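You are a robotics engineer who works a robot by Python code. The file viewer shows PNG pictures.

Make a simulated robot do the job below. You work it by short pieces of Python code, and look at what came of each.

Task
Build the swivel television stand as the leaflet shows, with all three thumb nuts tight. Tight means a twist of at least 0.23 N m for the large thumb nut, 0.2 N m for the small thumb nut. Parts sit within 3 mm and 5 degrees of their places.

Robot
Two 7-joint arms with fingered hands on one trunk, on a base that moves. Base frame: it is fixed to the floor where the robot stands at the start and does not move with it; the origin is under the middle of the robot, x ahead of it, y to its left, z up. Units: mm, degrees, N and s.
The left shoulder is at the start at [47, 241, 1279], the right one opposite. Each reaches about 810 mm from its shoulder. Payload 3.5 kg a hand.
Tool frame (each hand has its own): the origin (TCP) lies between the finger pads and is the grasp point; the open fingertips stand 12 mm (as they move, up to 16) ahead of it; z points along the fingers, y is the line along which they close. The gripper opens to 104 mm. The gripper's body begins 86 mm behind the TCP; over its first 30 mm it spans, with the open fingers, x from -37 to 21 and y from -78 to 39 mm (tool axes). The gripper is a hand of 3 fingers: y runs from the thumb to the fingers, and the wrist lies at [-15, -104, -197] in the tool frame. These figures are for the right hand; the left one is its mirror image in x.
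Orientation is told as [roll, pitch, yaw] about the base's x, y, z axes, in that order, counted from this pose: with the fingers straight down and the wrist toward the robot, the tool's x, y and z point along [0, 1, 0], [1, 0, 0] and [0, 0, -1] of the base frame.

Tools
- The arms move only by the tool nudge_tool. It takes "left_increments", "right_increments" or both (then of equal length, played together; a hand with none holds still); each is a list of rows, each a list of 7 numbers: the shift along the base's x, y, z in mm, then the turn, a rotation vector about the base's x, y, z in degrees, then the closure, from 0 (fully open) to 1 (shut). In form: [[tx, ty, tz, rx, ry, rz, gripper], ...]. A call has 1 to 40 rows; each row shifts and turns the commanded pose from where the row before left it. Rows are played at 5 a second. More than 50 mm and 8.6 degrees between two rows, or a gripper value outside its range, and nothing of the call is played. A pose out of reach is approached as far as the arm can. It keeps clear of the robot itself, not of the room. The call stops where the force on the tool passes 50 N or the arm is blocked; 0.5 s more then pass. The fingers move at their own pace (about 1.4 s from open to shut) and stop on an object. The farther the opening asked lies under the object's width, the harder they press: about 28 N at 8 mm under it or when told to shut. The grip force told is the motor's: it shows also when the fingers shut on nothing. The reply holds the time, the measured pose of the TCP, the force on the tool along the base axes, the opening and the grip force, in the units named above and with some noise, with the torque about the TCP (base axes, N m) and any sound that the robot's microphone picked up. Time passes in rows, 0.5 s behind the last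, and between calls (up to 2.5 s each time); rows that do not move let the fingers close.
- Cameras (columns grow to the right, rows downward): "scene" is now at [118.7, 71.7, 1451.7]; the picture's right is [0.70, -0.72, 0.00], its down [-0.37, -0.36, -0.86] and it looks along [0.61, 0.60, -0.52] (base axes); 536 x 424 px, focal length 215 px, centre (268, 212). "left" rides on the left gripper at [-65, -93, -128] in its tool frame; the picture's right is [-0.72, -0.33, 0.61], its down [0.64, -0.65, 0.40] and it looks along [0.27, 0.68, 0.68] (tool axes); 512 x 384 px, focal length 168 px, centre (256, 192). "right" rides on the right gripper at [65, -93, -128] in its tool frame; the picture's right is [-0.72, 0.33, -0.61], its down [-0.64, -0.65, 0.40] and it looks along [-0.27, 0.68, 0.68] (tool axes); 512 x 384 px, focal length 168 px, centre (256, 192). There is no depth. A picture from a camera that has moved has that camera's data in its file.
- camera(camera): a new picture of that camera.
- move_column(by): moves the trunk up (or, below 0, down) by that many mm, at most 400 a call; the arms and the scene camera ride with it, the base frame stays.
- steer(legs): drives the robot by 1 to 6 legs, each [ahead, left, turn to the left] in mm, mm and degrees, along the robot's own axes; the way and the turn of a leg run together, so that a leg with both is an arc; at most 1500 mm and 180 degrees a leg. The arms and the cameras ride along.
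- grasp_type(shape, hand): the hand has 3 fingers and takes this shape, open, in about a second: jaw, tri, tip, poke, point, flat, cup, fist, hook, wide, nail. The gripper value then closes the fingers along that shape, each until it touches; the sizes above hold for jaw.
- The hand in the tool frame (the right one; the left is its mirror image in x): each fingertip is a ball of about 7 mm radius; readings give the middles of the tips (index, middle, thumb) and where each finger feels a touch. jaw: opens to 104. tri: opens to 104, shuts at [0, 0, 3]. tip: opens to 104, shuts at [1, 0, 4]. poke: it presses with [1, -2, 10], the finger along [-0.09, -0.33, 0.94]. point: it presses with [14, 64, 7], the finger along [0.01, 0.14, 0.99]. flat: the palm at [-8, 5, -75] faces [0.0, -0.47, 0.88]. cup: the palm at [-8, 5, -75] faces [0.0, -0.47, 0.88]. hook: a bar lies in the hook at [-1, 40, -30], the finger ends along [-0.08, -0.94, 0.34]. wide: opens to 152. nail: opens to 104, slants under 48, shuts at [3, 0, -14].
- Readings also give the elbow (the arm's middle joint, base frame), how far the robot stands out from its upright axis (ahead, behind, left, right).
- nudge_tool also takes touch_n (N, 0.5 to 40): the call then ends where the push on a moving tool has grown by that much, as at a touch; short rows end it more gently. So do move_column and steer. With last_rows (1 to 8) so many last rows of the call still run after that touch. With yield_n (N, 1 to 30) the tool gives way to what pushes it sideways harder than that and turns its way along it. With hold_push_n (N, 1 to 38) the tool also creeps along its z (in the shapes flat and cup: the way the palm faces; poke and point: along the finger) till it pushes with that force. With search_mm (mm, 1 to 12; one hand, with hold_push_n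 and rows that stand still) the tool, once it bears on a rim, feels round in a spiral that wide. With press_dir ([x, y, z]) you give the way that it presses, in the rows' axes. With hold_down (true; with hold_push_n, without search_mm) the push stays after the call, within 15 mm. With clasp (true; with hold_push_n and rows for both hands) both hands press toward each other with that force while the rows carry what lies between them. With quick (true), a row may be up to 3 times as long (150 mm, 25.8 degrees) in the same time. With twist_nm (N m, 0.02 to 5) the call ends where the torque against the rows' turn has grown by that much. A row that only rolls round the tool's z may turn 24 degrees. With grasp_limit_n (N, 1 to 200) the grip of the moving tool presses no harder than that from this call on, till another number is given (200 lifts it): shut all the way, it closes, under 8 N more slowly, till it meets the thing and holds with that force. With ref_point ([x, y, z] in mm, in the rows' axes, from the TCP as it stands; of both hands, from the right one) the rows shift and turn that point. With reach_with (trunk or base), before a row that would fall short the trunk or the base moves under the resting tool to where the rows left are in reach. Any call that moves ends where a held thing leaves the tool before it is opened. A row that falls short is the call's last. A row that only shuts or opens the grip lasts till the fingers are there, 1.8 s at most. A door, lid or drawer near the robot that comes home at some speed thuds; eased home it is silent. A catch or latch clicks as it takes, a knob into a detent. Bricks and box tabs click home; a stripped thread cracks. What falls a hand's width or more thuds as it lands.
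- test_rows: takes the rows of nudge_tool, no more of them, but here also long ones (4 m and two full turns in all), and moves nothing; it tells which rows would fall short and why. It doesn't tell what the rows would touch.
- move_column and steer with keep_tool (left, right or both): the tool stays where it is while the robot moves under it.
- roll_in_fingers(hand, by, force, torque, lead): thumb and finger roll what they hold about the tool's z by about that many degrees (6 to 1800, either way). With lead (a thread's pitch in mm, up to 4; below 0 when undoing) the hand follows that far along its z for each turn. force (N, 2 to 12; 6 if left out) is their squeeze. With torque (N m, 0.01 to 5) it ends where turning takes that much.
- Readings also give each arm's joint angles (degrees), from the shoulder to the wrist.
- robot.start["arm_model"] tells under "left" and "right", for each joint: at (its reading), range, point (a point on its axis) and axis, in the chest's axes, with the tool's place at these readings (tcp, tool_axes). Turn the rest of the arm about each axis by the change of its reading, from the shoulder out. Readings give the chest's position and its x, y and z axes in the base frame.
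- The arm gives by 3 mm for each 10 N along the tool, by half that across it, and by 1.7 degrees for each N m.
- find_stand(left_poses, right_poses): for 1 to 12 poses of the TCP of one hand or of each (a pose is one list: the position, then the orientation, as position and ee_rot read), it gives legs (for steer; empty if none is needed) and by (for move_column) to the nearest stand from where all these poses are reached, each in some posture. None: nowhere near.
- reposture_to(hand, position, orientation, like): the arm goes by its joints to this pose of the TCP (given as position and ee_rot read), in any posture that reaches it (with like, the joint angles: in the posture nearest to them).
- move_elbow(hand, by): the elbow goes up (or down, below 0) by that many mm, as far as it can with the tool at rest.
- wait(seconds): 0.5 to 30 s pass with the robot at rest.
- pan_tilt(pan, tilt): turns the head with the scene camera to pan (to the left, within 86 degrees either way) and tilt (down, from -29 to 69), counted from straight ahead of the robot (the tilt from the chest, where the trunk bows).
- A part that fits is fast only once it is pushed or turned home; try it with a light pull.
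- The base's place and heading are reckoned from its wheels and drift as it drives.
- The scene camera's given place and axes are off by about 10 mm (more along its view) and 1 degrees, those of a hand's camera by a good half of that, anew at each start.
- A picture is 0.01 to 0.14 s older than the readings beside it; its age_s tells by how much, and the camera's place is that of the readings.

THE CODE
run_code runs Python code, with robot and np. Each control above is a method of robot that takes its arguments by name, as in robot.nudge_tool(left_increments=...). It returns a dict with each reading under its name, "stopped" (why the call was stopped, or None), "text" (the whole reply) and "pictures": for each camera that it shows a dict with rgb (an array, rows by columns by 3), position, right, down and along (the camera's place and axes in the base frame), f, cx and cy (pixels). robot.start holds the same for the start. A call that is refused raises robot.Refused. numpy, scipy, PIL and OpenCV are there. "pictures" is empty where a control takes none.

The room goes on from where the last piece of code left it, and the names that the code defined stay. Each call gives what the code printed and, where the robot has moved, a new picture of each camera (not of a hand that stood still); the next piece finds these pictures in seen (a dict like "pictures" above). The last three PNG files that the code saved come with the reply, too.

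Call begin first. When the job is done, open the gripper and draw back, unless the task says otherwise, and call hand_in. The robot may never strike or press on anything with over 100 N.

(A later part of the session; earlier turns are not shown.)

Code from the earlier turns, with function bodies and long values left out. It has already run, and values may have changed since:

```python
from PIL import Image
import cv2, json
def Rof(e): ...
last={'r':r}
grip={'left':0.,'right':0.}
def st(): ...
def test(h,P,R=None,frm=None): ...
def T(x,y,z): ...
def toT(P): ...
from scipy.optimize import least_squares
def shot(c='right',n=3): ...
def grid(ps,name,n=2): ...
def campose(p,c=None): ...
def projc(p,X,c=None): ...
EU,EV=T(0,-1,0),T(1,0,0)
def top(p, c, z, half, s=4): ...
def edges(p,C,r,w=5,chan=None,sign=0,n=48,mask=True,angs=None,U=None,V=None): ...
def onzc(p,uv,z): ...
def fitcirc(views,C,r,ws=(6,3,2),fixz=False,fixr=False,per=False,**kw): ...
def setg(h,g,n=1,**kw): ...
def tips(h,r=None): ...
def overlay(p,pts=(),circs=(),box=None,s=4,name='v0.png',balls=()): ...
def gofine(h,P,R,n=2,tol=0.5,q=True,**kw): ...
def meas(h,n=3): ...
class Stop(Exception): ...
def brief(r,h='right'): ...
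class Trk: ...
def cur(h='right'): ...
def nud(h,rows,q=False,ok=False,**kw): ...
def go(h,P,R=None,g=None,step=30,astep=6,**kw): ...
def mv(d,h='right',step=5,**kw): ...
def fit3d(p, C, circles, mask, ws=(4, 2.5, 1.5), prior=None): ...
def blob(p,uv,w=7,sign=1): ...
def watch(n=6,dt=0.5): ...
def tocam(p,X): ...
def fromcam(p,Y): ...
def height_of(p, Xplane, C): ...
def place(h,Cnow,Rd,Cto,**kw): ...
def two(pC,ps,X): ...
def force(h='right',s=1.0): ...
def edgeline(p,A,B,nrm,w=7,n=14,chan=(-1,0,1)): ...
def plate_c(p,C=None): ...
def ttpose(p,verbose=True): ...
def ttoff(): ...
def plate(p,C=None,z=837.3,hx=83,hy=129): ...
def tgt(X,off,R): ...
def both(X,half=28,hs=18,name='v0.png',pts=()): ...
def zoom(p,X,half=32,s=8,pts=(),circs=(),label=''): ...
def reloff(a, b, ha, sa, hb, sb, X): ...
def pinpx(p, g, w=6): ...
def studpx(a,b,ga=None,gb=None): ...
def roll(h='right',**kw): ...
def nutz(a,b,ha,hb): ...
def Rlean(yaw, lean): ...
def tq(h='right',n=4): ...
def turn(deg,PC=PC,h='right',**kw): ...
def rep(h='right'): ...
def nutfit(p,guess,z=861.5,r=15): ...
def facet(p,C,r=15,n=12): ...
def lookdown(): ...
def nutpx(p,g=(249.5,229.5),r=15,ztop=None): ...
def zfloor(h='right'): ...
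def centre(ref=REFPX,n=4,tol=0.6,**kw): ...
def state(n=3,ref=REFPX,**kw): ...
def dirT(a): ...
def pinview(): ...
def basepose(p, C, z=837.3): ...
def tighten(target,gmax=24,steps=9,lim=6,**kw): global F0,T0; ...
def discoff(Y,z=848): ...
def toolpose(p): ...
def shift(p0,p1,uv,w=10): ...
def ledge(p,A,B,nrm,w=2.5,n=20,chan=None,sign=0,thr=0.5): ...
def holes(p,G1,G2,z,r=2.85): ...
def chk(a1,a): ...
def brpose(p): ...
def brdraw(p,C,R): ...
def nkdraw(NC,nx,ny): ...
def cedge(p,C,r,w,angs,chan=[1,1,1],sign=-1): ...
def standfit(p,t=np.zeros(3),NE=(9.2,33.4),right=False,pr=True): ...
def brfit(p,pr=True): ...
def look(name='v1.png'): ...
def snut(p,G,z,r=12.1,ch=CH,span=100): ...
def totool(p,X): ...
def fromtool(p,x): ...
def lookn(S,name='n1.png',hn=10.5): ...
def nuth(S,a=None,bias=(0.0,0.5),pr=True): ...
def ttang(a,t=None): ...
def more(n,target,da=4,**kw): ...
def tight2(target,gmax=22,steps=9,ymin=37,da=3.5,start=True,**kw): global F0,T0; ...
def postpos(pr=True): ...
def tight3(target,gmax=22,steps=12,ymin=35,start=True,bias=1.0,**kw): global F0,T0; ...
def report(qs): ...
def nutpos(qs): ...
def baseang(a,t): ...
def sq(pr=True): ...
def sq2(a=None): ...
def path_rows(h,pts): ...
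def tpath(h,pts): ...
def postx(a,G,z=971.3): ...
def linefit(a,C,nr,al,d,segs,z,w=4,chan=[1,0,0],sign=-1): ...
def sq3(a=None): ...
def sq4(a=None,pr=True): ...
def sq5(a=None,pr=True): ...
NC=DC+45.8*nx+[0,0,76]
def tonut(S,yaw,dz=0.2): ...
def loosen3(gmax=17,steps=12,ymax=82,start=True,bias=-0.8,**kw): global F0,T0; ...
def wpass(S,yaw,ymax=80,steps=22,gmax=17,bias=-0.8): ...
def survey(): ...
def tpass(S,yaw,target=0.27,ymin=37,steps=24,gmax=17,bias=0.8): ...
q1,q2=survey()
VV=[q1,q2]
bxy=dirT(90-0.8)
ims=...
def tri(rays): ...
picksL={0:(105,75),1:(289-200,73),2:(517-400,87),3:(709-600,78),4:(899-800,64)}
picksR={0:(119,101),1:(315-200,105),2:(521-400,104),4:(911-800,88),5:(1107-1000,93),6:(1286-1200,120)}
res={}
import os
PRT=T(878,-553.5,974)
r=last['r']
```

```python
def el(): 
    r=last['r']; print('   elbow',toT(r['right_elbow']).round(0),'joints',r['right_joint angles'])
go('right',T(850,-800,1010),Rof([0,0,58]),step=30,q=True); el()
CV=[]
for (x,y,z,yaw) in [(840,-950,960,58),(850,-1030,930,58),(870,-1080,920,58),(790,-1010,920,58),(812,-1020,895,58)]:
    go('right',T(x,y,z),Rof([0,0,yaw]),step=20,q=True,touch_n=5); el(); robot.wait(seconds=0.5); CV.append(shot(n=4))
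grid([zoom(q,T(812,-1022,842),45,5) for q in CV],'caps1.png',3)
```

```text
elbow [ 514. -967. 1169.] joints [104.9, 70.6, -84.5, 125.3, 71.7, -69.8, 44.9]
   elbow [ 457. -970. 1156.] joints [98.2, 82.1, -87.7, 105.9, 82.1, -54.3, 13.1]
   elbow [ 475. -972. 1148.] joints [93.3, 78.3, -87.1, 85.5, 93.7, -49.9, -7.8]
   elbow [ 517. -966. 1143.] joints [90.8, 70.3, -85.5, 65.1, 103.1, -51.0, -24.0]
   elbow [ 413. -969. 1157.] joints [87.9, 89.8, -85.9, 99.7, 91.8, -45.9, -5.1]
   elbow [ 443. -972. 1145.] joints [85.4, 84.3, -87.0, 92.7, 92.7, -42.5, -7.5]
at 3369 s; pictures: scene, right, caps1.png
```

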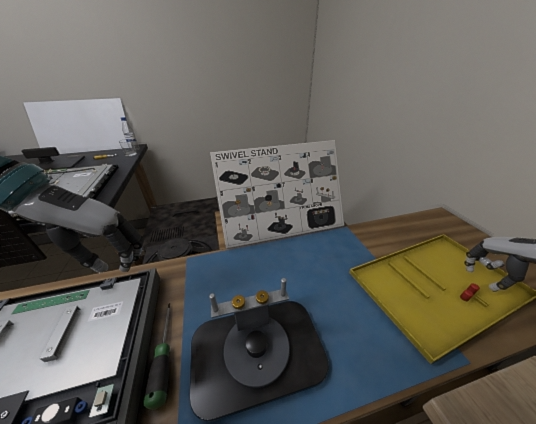

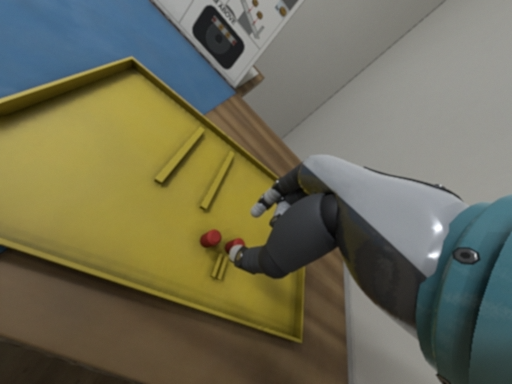

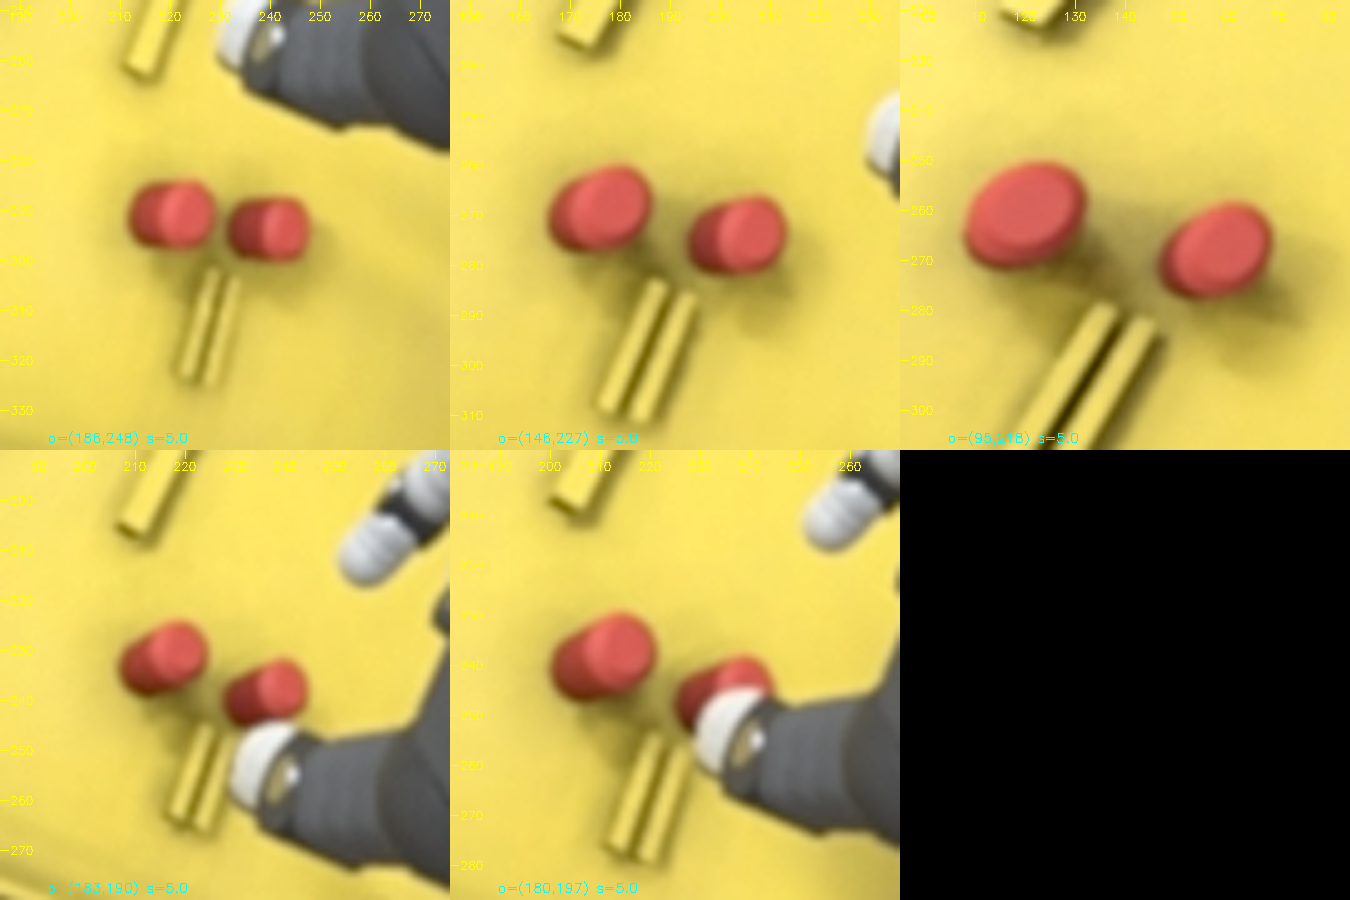

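```python
def redness(p):
    im=p['rgb'].astype(float); return (im[...,0]-im[...,1])/(im[...,0]+im[...,1]+10)
def cylhull(p,c,r,z0,z1,ax=None):
    an=np.radians(np.arange(0,360,10)); ring=np.c_[np.cos(an)*r,np.sin(an)*r,0*an]
    pts=np.vstack([ring+[c[0],c[1],z0],ring+[c[0],c[1],z1]]); uv=projc(p,pts)
    return cv2.convexHull(uv.astype(np.float32))
def capcontour(p,X,half=20,S=8,thr=0.5):
    uv=projc(p,X); u0,v0=int(round(uv[0]))-half,int(round(uv[1]))-half
    im=p['rgb'][v0:v0+2*half,u0:u0+2*half].astype(np.float32)
    im=cv2.resize(im,None,fx=S,fy=S,interpolation=cv2.INTER_CUBIC)
    return im,u0,v0
def capedges(p,c,r,z0,z1,w=2.5):
    # sub-pixel edges along normals of the model hull, by steepest change of the green channel
    H=cylhull(p,c,r,z0,z1)[:,0,:]; H=np.vstack([H,H[:1]]); L=np.r_[0,np.cumsum(np.linalg.norm(np.diff(H,axis=0),axis=1))]
    s=np.linspace(0,L[-1],60,endpoint=False); Pn=np.c_[np.interp(s,L,H[:,0]),np.interp(s,L,H[:,1])]
    tn=np.roll(Pn,-1,0)-np.roll(Pn,1,0); n=np.c_[tn[:,1],-tn[:,0]]; n/=np.linalg.norm(n,axis=1)[:,None]; n*=np.sign(((Pn-Pn.mean(0))*n).sum(1))[:,None]
    from scipy.ndimage import map_coordinates
    G=p['rgb'][...,1].astype(float); out=[]; ts=np.arange(-w,w+.01,0.1)
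    for x,nn in zip(Pn,n):
        q=x+ts[:,None]*nn; g=map_coordinates(G,[q[:,1],q[:,0]],order=3,prefilter=False); 
        if g[-1]-g[0]<20: continue
        k=np.argmax(g>(g[0]+g[-1])/2); out.append(q[k])
    return np.array(out)
def fitcap(views,c,r=8.7,z1=849,z0=824.5,fix=False):
    x=np.r_[c[:2],r,z1]
    for w in (4,3,2.5):
        E=[capedges(p,x[:2],x[2],z0,x[3],w) for p in views]
        def res(y):
            if fix: y=np.r_[y,x[2:]]
            return np.concatenate([[cv2.pointPolygonTest(H,(float(a),float(b)),True) for a,b in e] for p,e in zip(views,E) for H in [cylhull(p,y[:2],y[2],z0,y[3])]])
        s=least_squares(res,x[:2] if fix else x,loss='soft_l1',f_scale=0.4,diff_step=1e-4,x_scale=1.0); x[:len(s.x)]=s.x
    print('cap',toT(np.r_[x[:2],x[3]]).round(1),'r %.2f'%x[2],'mad %.2f'%np.median(np.abs(s.fun)),len(s.fun)); return x
cA=fitcap(CV,T(807,-1006,0)); cB=fitcap(CV[:4],T(817,-1039,0))
for q in CV: 
    fitcap([q],cA[:2],cA[2],cA[3],fix=True)
for q in CV[:4]: 
    fitcap([q],cB[:2],cB[2],cB[3],fix=True)
for q in CV[1:4]: fitcap([q],cA[:2],cA[2],cA[3])
grid([zoom(q,T(812,-1022,842),35,6,circs=[(np.r_[c[:2],z],c[2]) for c in (cA,cB) for z in (824.5,c[3])]) for q in CV],'caps2.png',3)
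```

```text
cap [  808.3 -1005.8   845.5] r 8.95 mad 0.31 282
cap [  817.7 -1039.2   846.1] r 8.81 mad 0.31 232
cap [  808.8 -1006.5   845.5] r 8.95 mad 0.11 54
cap [  808.4 -1005.9   845.5] r 8.95 mad 0.12 55
cap [  807.  -1006.5   845.5] r 8.95 mad 0.09 54
cap [  808.7 -1005.4   845.5] r 8.95 mad 0.12 60
cap [  808.7 -1005.4   845.5] r 8.95 mad 0.12 58
cap [  818.3 -1039.9   846.1] r 8.81 mad 0.13 60
cap [  817.7 -1039.2   846.1] r 8.81 mad 0.15 60
cap [  816.6 -1039.9   846.1] r 8.81 mad 0.19 57
cap [  818.1 -1038.4   846.1] r 8.81 mad 0.11 60
cap [  808.6 -1006.3   842.9] r 9.34 mad 0.14 57
cap [  807.1 -1006.5   844.2] r 9.07 mad 0.10 54
cap [  809.1 -1005.7   843.9] r 9.20 mad 0.10 60
at 3369 s; pictures: caps2.png
```

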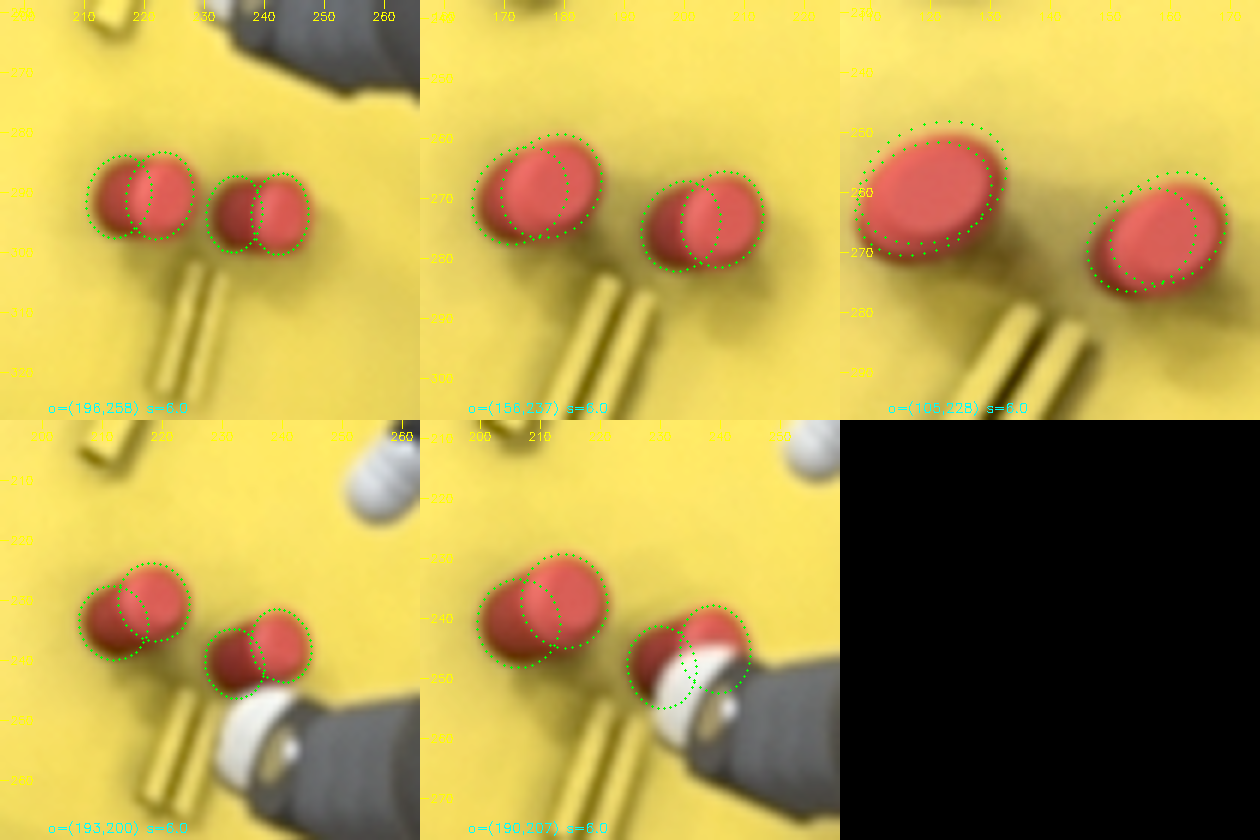

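```python
go('right',T(812,-1006,905),Rof([0,0,58]),step=10,q=True)
r=robot.grasp_type(shape='tri',hand='right'); last['r']=r; grip['right']=0; print(r['right_fingertips'])
for g in (0.5,0.6,0.7,0.75,0.8,0.85):
    setg('right',g,3,grasp_limit_n=6)
a=shot(n=2); Image.fromarray(zoom(a,(255,225),50,8)).save('tri1.png')
```

```text
[[7.7, 56.7, 4.1], [-9.3, 51.6, 3.6], [0.1, -57.2, 2.1]]
g 0.5 w 51.5 gf 0.1 [[9.0, 32.4, 3.7], [-9.0, 33.0, 4.1], [0.2, -34.2, 2.3]] F [-0.1, -0.9, 0.1]
g 0.6 w 41.1 gf 0.1 [[8.8, 28.3, 3.5], [-9.2, 28.1, 3.6], [0.4, -28.8, 3.7]] F [0.1, 0.0, 1.2]
g 0.7 w 31.4 gf 0.1 [[7.8, 21.8, 3.4], [-8.7, 23.4, 3.1], [-0.1, -23.1, 2.8]] F [0.5, -0.2, -0.2]
g 0.75 w 27.5 gf 0.1 [[9.3, 19.1, 4.6], [-9.5, 20.0, 3.9], [0.7, -22.1, 3.6]] F [-0.4, 0.4, -0.2]
g 0.8 w 21.2 gf 0.0 [[8.2, 18.4, 4.1], [-7.8, 16.8, 3.8], [0.2, -17.7, 2.9]] F [0.7, -0.9, -0.1]
g 0.85 w 15.5 gf 0.1 [[8.0, 14.5, 4.1], [-9.4, 14.7, 4.4], [-0.2, -15.2, 3.0]] F [-0.1, -0.1, 0.8]
at 3379 s; pictures: scene, right, tri1.png
```

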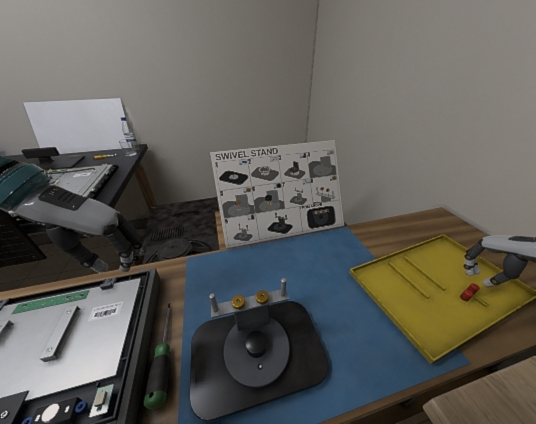

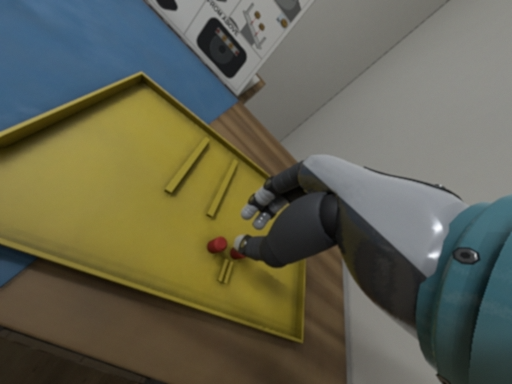

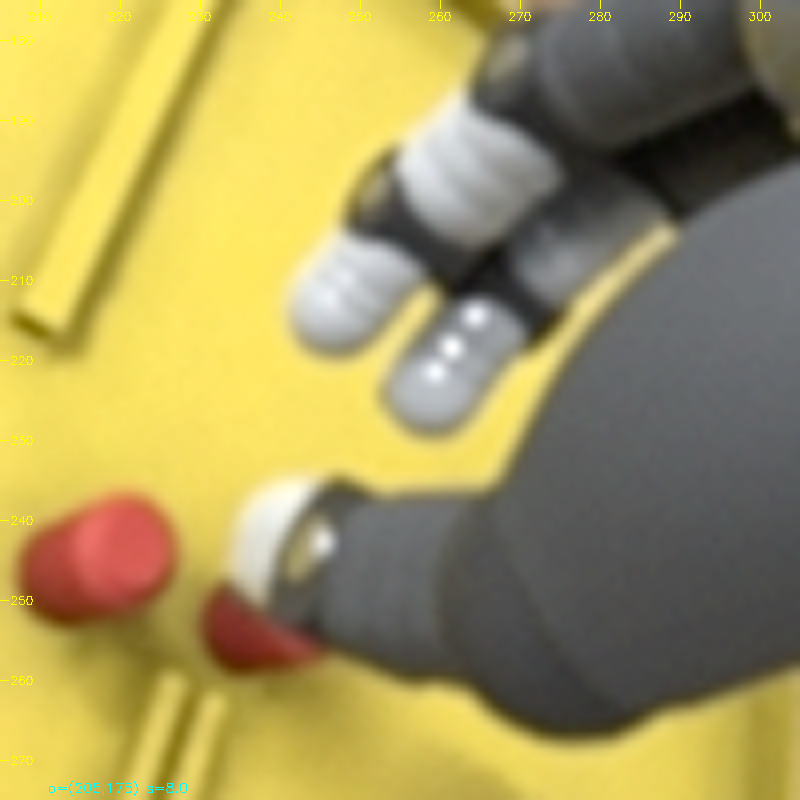

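```python
setg('right',0.66,3,grasp_limit_n=6)
R=Rof([0,0,58]); A=np.r_[cA[:2],0]; P=tgt(A,[0,1.3,0],R); P[2]=864
go('right',P,R,step=8,touch_n=3,q=True); robot.wait(seconds=0.5)
a=shot(n=3)
def captop(a,X,r=8.9,span=(-80,80)):
    # far-side rim of the cap's top
    d=X-campose(a)[0]; a0=np.degrees(np.arctan2(d@EV,d@EU)); C=X.copy()
    for w in (4,2.5,2):
        e=np.array(edges(a,C,r,w,[1,-1.3,0],-1,mask=False,angs=a0+np.arange(span[0],span[1],5))); Q=onzc(a,e,C[2])[:,:2]
        s=least_squares(lambda y:np.linalg.norm(Q-y,axis=1)-r,C[:2],loss='cauchy',f_scale=0.3); C=np.r_[s.x,C[2]]
    return C
c=fitcap([a],cA[:2],8.95,845.3,fix=True); X=np.r_[c[:2],845.3]; print('tool',totool(a,X).round(1))
Image.fromarray(zoom(a,(245,230),35,10,circs=[(X,8.95),(X-[0,0,20.8],8.95)])).save('capA1.png')
```

```text
g 0.66 w 36.1 gf 0.0 [[8.7, 24.8, 4.3], [-8.2, 23.6, 4.2], [0.2, -25.9, 4.0]] F [0.2, 0.3, 0.0]
cap [  808.  -1006.4   845.3] r 8.95 mad 0.19 58
tool [ 0.5  1.5 20.7]
at 3382 s; pictures: scene, right, capA1.png
```

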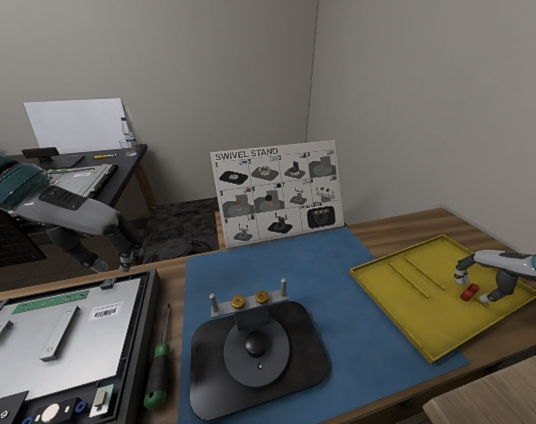

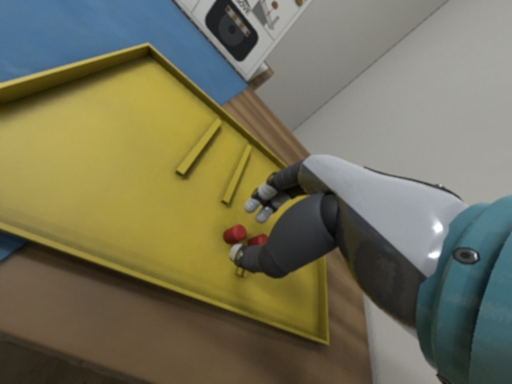

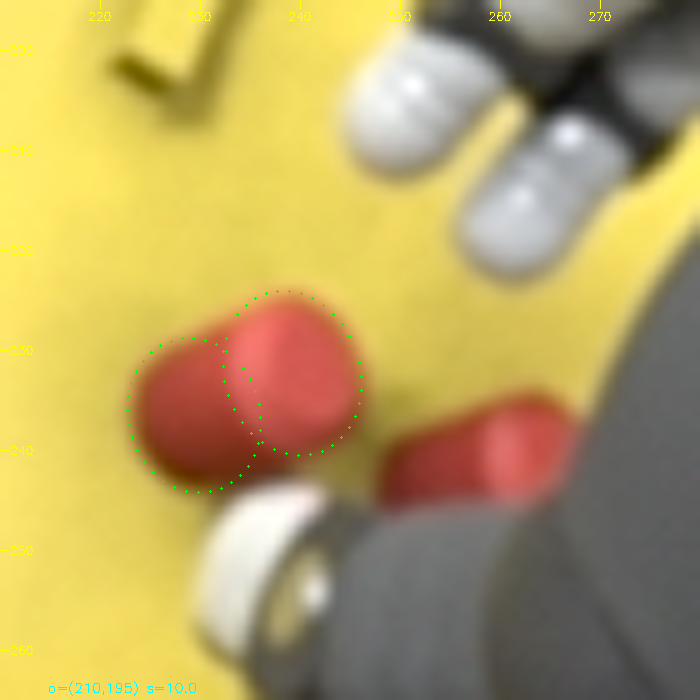

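```python
mv([0,0,-23.5],step=4,touch_n=2,q=True); force(s=0.5)
a=shot(n=3); c=fitcap([a],cA[:2],8.95,845.3,fix=True); X=np.r_[c[:2],845.3]; x=totool(a,X); print('tool',x.round(1))
g0=a
Image.fromarray(zoom(a,(250,228),35,10,circs=[(X,8.95),(X-[0,0,20.8],8.95)])).save('capA2.png')
```

```text
F(T) [-0.25  0.16 -0.19] Tq(T) [ 0.01 -0.01  0.02] pos [  806.8 -1005.5   840.1] w 36.1
cap [  810.2 -1006.3   845.3] r 8.95 mad 0.14 44
tool [ 0.   1.5 -2.8]
at 3385 s; pictures: scene, right, capA2.png
```

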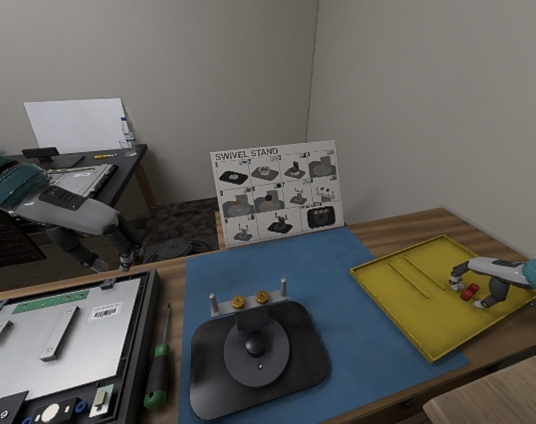

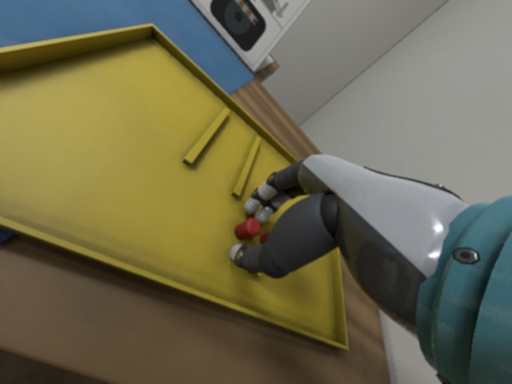

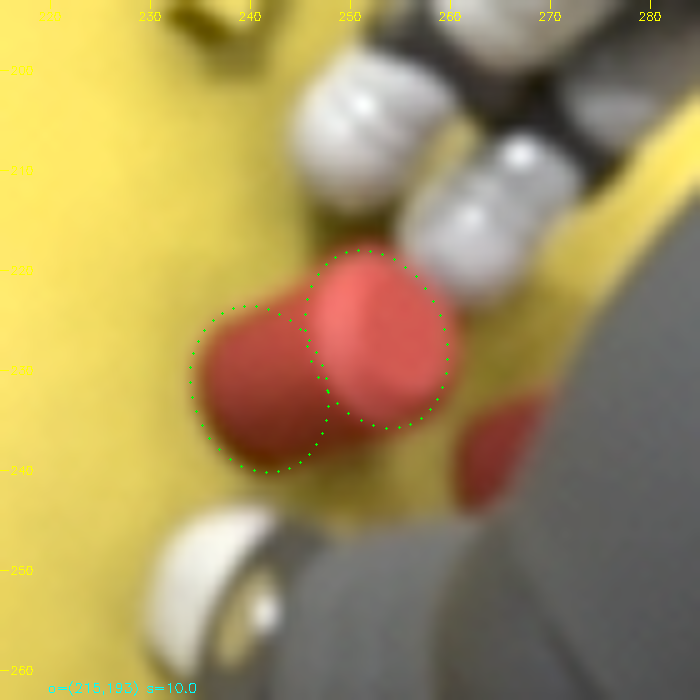

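```python
setg('right',0.76,3,grasp_limit_n=6)
r=setg('right',1.0,8,grasp_limit_n=6); print(r.get('right_touch')); force(s=0.5)
g1=shot(n=3)
mv([0,0,30],step=6,q=True); force(s=0.5)
g2=shot(n=3); print(last['r'].get('right_touch'),last['r']['right_fingertips'])
grid([zoom(p,(250,228),25,9) for p in (g0,g1,g2)],'capA3.png',3)
```

```text
g 0.76 w 23.5 gf 0.0 [[8.8, 19.1, 3.5], [-8.4, 19.0, 4.4], [-0.2, -18.6, 2.4]] F [0.7, -0.3, 0.5]
g 1.0 w 9.2 gf 5.3 [[9.3, 10.3, 4.0], [-9.0, 11.1, 4.3], [0.0, -13.6, 3.2]] F [0.2, 0.9, -0.3]
[[6.1, 5.5, 4.1], [-4.9, 8.2, 4.0], [-1.1, -8.3, 2.9]]
  F(T) [ 0.3   0.3  -0.04] Tq(T) [-0.   -0.04 -0.01] pos [  806.9 -1005.6   840.2] w 9.8
  F(T) [-0.03 -0.29 -0.09] Tq(T) [-0.03  0.01  0.  ] pos [  805.2 -1005.4   870.9] w 9.1
[[7.0, 5.9, 3.7], [-5.3, 8.6, 3.3], [0.2, -8.0, 2.9]] [[9.3, 10.3, 4.0], [-7.8, 11.9, 3.6], [1.6, -13.6, 2.9]]
at 3391 s; pictures: scene, right, capA3.png
```

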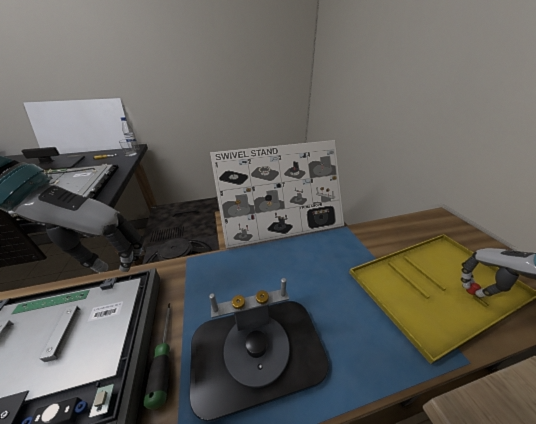

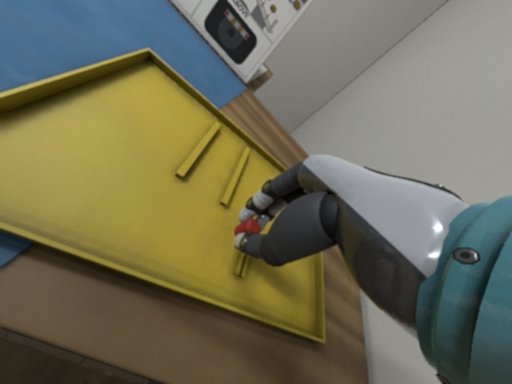

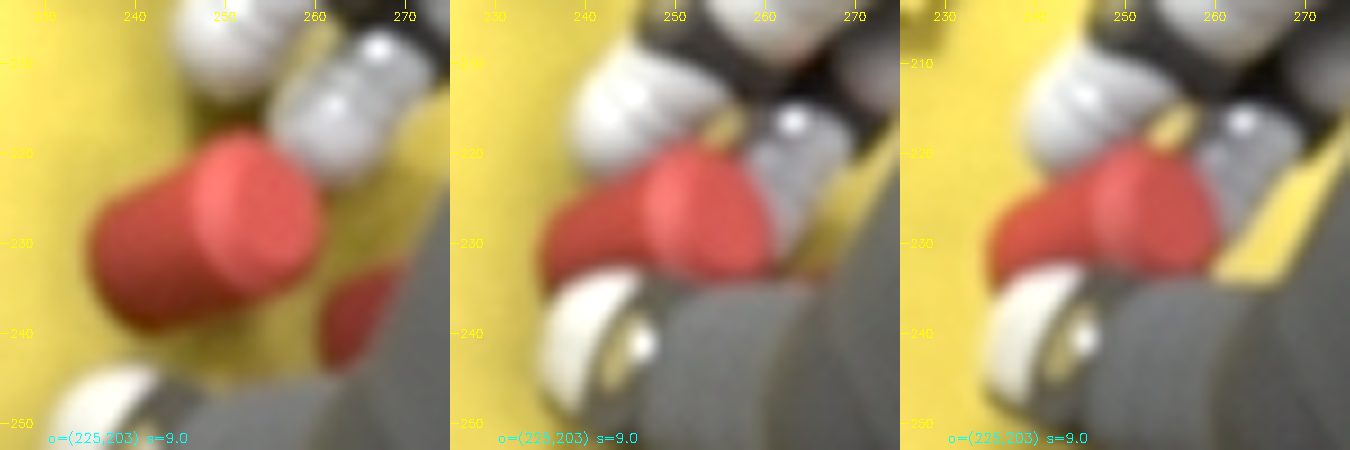

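```python
from scipy.ndimage import map_coordinates
def toolhull(p,y,r=8.9):
    # y = bottom x,y,z, top x,y ; height 21
    an=np.radians(np.arange(0,360,10)); ring=np.c_[np.cos(an)*r,np.sin(an)*r,0*an]
    pts=np.vstack([ring+[y[0],y[1],y[2]],ring+[y[3],y[4],y[2]-21]])
    return cv2.convexHull(projc(p,np.array([fromtool(p,x) for x in pts])).astype(np.float32))
def hulledges(p,H,w,vmax=None):
    H=H[:,0,:]; H=np.vstack([H,H[:1]]); L=np.r_[0,np.cumsum(np.linalg.norm(np.diff(H,axis=0),axis=1))]
    s=np.linspace(0,L[-1],80,endpoint=False); Pn=np.c_[np.interp(s,L,H[:,0]),np.interp(s,L,H[:,1])]
    tn=np.roll(Pn,-1,0)-np.roll(Pn,1,0); n=np.c_[tn[:,1],-tn[:,0]]; n/=np.linalg.norm(n,axis=1)[:,None]; n*=np.sign(((Pn-Pn.mean(0))*n).sum(1))[:,None]
    im=p['rgb'].astype(float); G=im[...,1]; out=[]; ts=np.arange(-w,w+.01,0.1)
    for x,nn in zip(Pn,n):
        if vmax and x[1]>vmax: continue
        q=x+ts[:,None]*nn; g=map_coordinates(G,[q[:,1],q[:,0]],order=3,prefilter=False)
        if g[-1]-g[0]<15: continue
        out.append(q[np.argmax(g>(g[0]+g[-1])/2)])
    return np.array(out)
def incap(p,y0=(0.3,-0.2,16,0.3,-0.2),vmax=231.5,mode='xy',pr=True):
    y=np.array(y0,float)
    for w in (2.5,2):
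        e=hulledges(p,toolhull(p,y),w,vmax)
        def mk(u):
            if mode=='xy': return np.r_[u[0],u[1],y[2],u[0],u[1]]
            if mode=='xyz': return np.r_[u[0],u[1],u[2],u[0],u[1]]
            return np.r_[u[0],u[1],y[2],u[2],u[3]]
        u0={'xy':y[:2],'xyz':y[:3],'tilt':y[[0,1,3,4]]}[mode]
        def res(u):
            H=toolhull(p,mk(u-10)); return np.array([cv2.pointPolygonTest(H,(float(a),float(b)),True) for a,b in e])
        s=least_squares(res,u0+10,loss='soft_l1',f_scale=0.3,diff_step=3e-3); y=mk(s.x-10)
    if pr: print('in hand',y.round(2),'mad %.2f'%np.median(np.abs(s.fun)),len(e))
    return y
y=incap(g0,(0,1.5,16,0,1.5),vmax=None,mode='xyz'); incap(g0,(0,1.5,16,0,1.5),vmax=None); incap(g0,(0,1.5,16,0,1.5),vmax=None,mode='tilt')
for p in (g1,g2): incap(p); incap(p,mode='tilt')
P,R=cur(); go('right',np.r_[P[:2],930],R,step=20,q=True)
go('right',T(830,-900,1020),R,step=30,q=True); el()
P=tgt(PRT,[0.3,-0.2,0],R); P[2]=1020
go('right',P,R,step=30,q=True); el()
P[2]=1002; go('right',P,R,step=6,q=True,touch_n=2); force(s=0.5)
a=shot(n=4); incap(a); incap(a,mode='tilt')
Image.fromarray(zoom(a,(240,232),40,10)).save('capA4.png')
```

```text
in hand [ 2.36 -1.61 12.29  2.36 -1.61] mad 0.16 60
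in hand [ 0.79  0.53 16.    0.79  0.53] mad 0.16 64
in hand [ 0.96  0.36 16.   -0.7   2.12] mad 0.10 58
in hand [ 0.96  0.72 16.    0.96  0.72] mad 0.27 40
in hand [ 0.48 -0.08 16.    1.63  0.94] mad 0.14 41
in hand [ 0.74  0.46 16.    0.74  0.46] mad 0.40 42
in hand [ 0.52 -0.22 16.    1.69  0.91] mad 0.21 43
   elbow [ 458. -973. 1162.] joints [93.7, 81.0, -71.4, 115.0, 81.2, -67.5, 22.1]
   elbow [ 718. -834. 1177.] joints [101.7, 23.2, -80.4, 122.3, 60.6, -94.1, 82.3]
  F(T) [-0.34 -0.2  -0.07] Tq(T) [0.03 0.03 0.05] pos [ 878.6 -553.7 1002.5] w 9.9
in hand [ 0.43  1.26 16.    0.43  1.26] mad 0.26 43
in hand [ 0.11 -0.18 16.    1.07  1.54] mad 0.20 44
at 3398 s; pictures: scene, right, capA4.png
```

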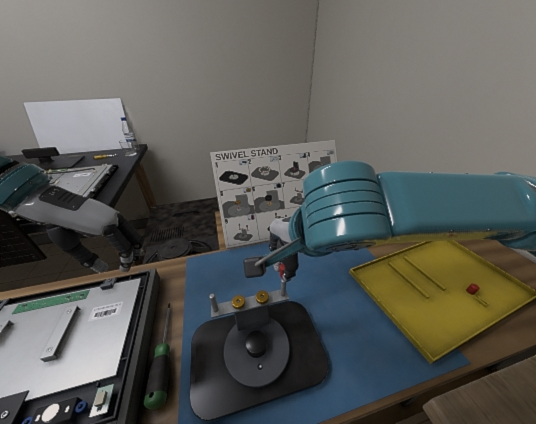

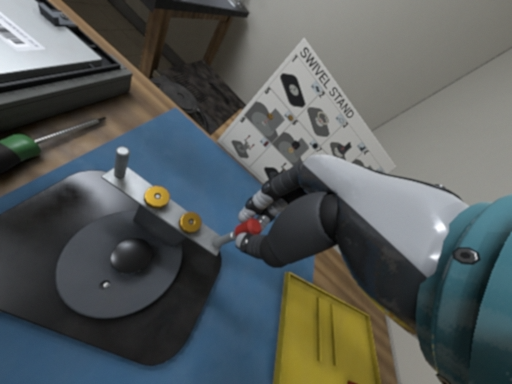

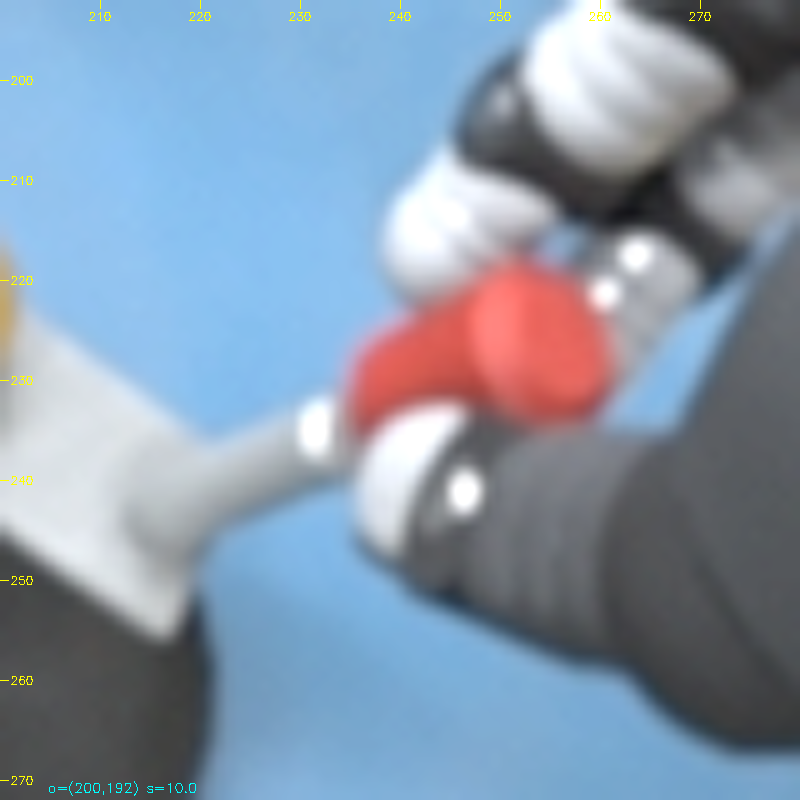

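```python
def postin(a,G,pr=True):
    t=standfit(a,pr=False); z=975.5+t[2]
    X=postx(a,np.r_[G[:2],z],z); x=totool(a,X)
    if pr: print('post tool',x.round(2),'T',toT(X).round(1),'t',toT(t).round(1))
    return X,x
ims=[]
mv([0,0,14],step=5,q=True); robot.wait(seconds=0.5)
for i in range(2):
    a=shot(n=4); X,x=postin(a,PRT); y=incap(a,mode='tilt')
    ims.append(zoom(a,(236,234),30,10,circs=[(X,4.8),(X-[0,0,47],5),(fromtool(a,y[:3]),8.9),(fromtool(a,[y[3],y[4],-5]),8.9)]))
grid(ims,'capA5.png')
```

```text
post tool [ 0.51 -0.66 43.61] T [ 877.6 -555.5  973.4] t [-1.7 -1.1 -2.1]
in hand [-0.15 -0.53 16.    1.57  1.41] mad 0.21 42
post tool [ 0.5  -0.69 43.64] T [ 877.6 -555.5  973.3] t [-1.7 -1.  -2.2]
in hand [-0.1  -0.66 16.    1.55  1.43] mad 0.18 42
at 3399 s; pictures: scene, right, capA5.png
```

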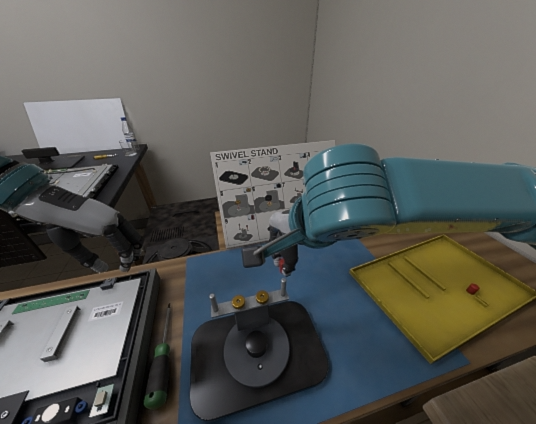

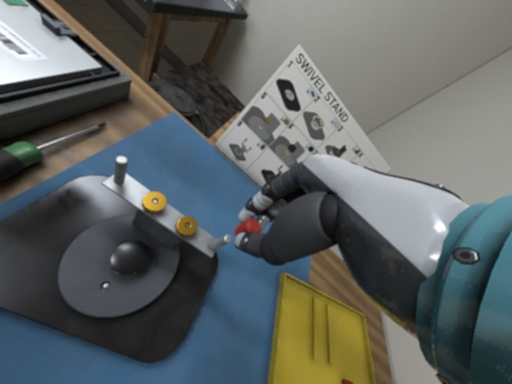

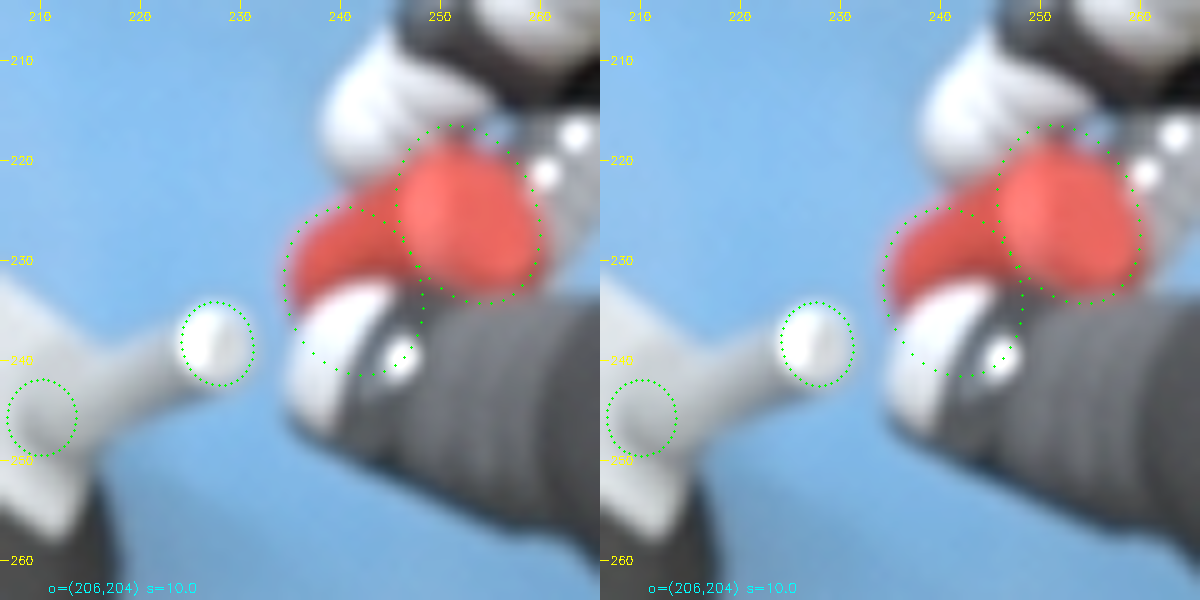

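```python
mv([0,0,-23],step=4,q=True,touch_n=2); force(s=0.5)
ims=[shot(n=2)]
for i in range(12):
    mv([0,0,-1.3],q=True); F=force(s=0.5); ims.append(shot(n=1))
    if F[2]>1.5 or np.linalg.norm(F[:2])>2.5: break
incap(ims[-1],mode='tilt')
grid([zoom(p,(240,232),28,7) for p in (ims[0],ims[len(ims)//2],ims[-1])],'capA6.png',3)
```

```text
F(T) [-0.1   0.25 -0.02] Tq(T) [-0.01 -0.03  0.  ] pos [ 878.3 -553.9  994. ] w 8.3
  F(T) [ 0.33  0.23 -0.7 ] Tq(T) [ 0.02 -0.02  0.  ] pos [ 877.6 -552.5  991.7] w 8.3
  F(T) [ 0.21  0.14 -0.45] Tq(T) [ 0.01 -0.    0.01] pos [ 878.5 -553.8  989.1] w 6.7
  F(T) [-0.02  0.2  -0.12] Tq(T) [-0.02  0.01 -0.02] pos [ 877.7 -553.8  987.8] w 7.1
  F(T) [0.04 0.24 1.65] Tq(T) [-0.02  0.03 -0.01] pos [ 877.6 -553.7  987.3] w 7.2
in hand [ 0.07 -0.35 16.   -0.72  2.58] mad 0.15 39
at 3405 s; pictures: scene, right, capA6.png
```

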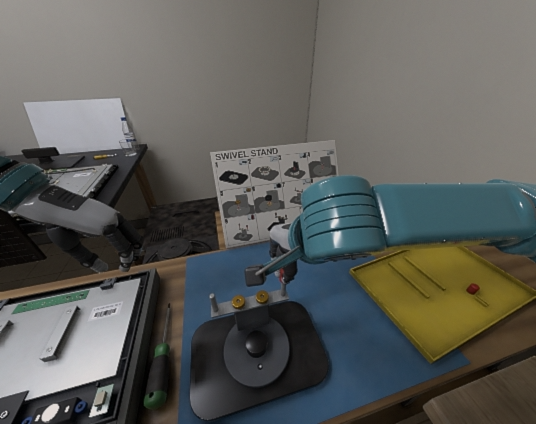

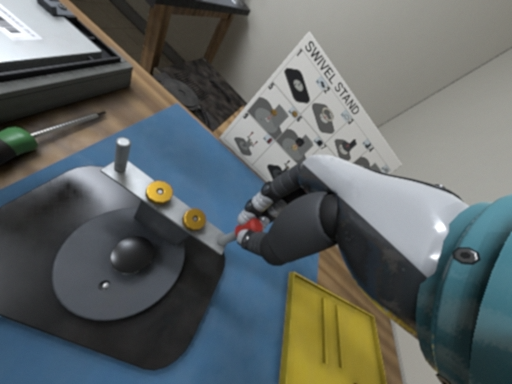

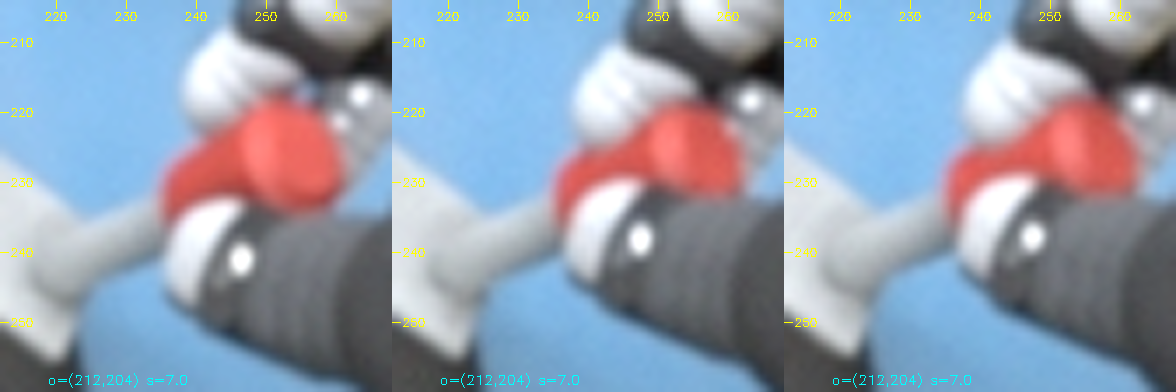

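```python
F=force(s=1.5); r=last['r']; print(r['right_fingertips'],r.get('right_touch'),r['right_grip_force'])
a=shot(n=4); y=incap(a,mode='tilt',vmax=229.5); incap(a,mode='xyz',vmax=229.5)
t=standfit(a); 
Xp=T(877.6,-555.5,973.4)-T(-1.7,-1.05,-2.15)+t
print('post tool',totool(a,Xp).round(1))
grid([zoom(ims[0],(243,230),22,14),zoom(a,(243,230),22,14,circs=[(Xp,5),(Xp-[0,0,47],5),(Xp-[0,0,20],5)])],'capA7.png')
```

```text
F(T) [-0.28  0.16  1.67] Tq(T) [-0.    0.02  0.  ] pos [ 877.4 -553.8  987.3] w 5.8
[[8.5, 7.0, 3.9], [-9.3, 8.9, 2.4], [1.0, -10.3, 2.4]] [[7.9, 5.8, 3.9], [-6.1, 7.3, 7.5], [1.0, -6.9, 3.1]] 4.4
in hand [ 0.42 -1.19 16.   -0.01  2.32] mad 0.19 35
in hand [ 2.59 -3.29  9.98  2.59 -3.29] mad 0.22 35
stand shift [-1.56 -0.04 -3.18] front 10.37 left 33.97 58 20 10
post tool [ 1.4 -0.9 15.8]
at 3407 s; pictures: scene, capA7.png
```

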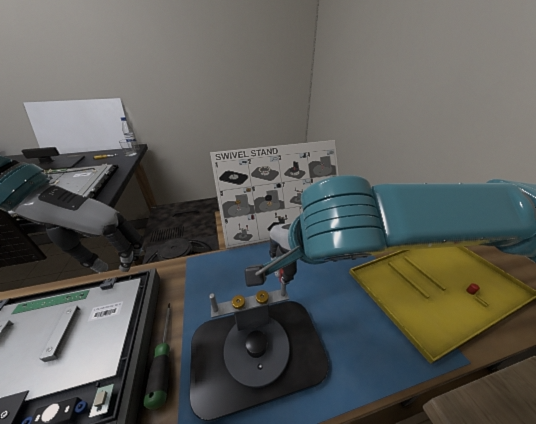

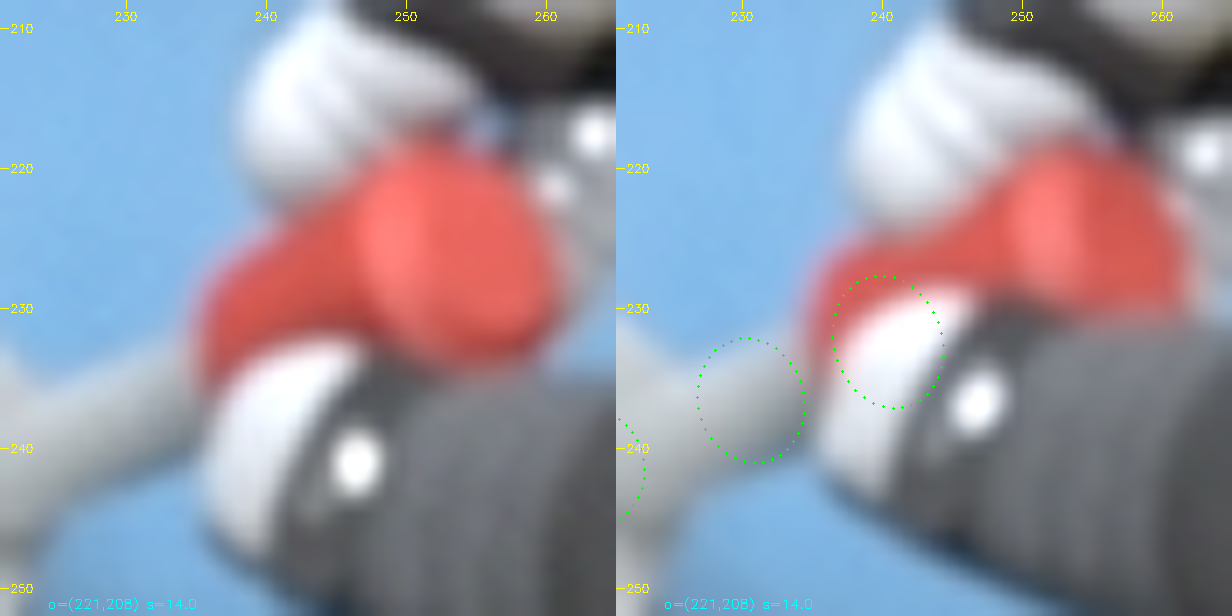

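```python
ims=[a]
for i in range(4):
    mv([0,0,-1.5],q=True); F=force(s=0.5); r=last['r']; print('     ',r['right_fingertips'],r['right_grip_force'],r.get('sound')); ims.append(shot(n=2))
    if F[2]>6 or np.linalg.norm(F[:2])>3: break
grid([zoom(p,(243,230),25,6) for p in ims],'capA8.png',5)
```

```text
F(T) [-0.89 -0.03 -0.08] Tq(T) [-0.01  0.01 -0.02] pos [ 878.3 -553.9  986.8] w 5.6
      [[8.5, 7.0, 3.9], [-9.3, 8.9, 2.4], [2.2, -10.5, 3.1]] 4.1 None
  F(T) [-0.33  0.25  1.21] Tq(T) [ 0.02  0.   -0.01] pos [ 877.8 -554.5  983.8] w 5.4
      [[8.5, 7.0, 3.9], [-9.3, 8.9, 2.4], [1.1, -9.7, 3.2]] 3.8 None
  F(T) [-2.02  0.75  2.58] Tq(T) [ 0.01  0.02 -0.02] pos [ 878.8 -554.6  983.2] w 5.6
      [[9.1, 5.9, 3.7], [-9.3, 8.9, 2.4], [1.0, -8.9, 2.1]] 5.8 None
  F(T) [-1.39 -0.41  3.26] Tq(T) [0.   0.   0.01] pos [ 878.1 -554.2  983. ] w 6.0
      [[9.1, 5.9, 3.7], [-9.3, 8.9, 2.4], [1.0, -8.9, 2.1]] 5.5 None
at 3411 s; pictures: scene, right, capA8.png
```

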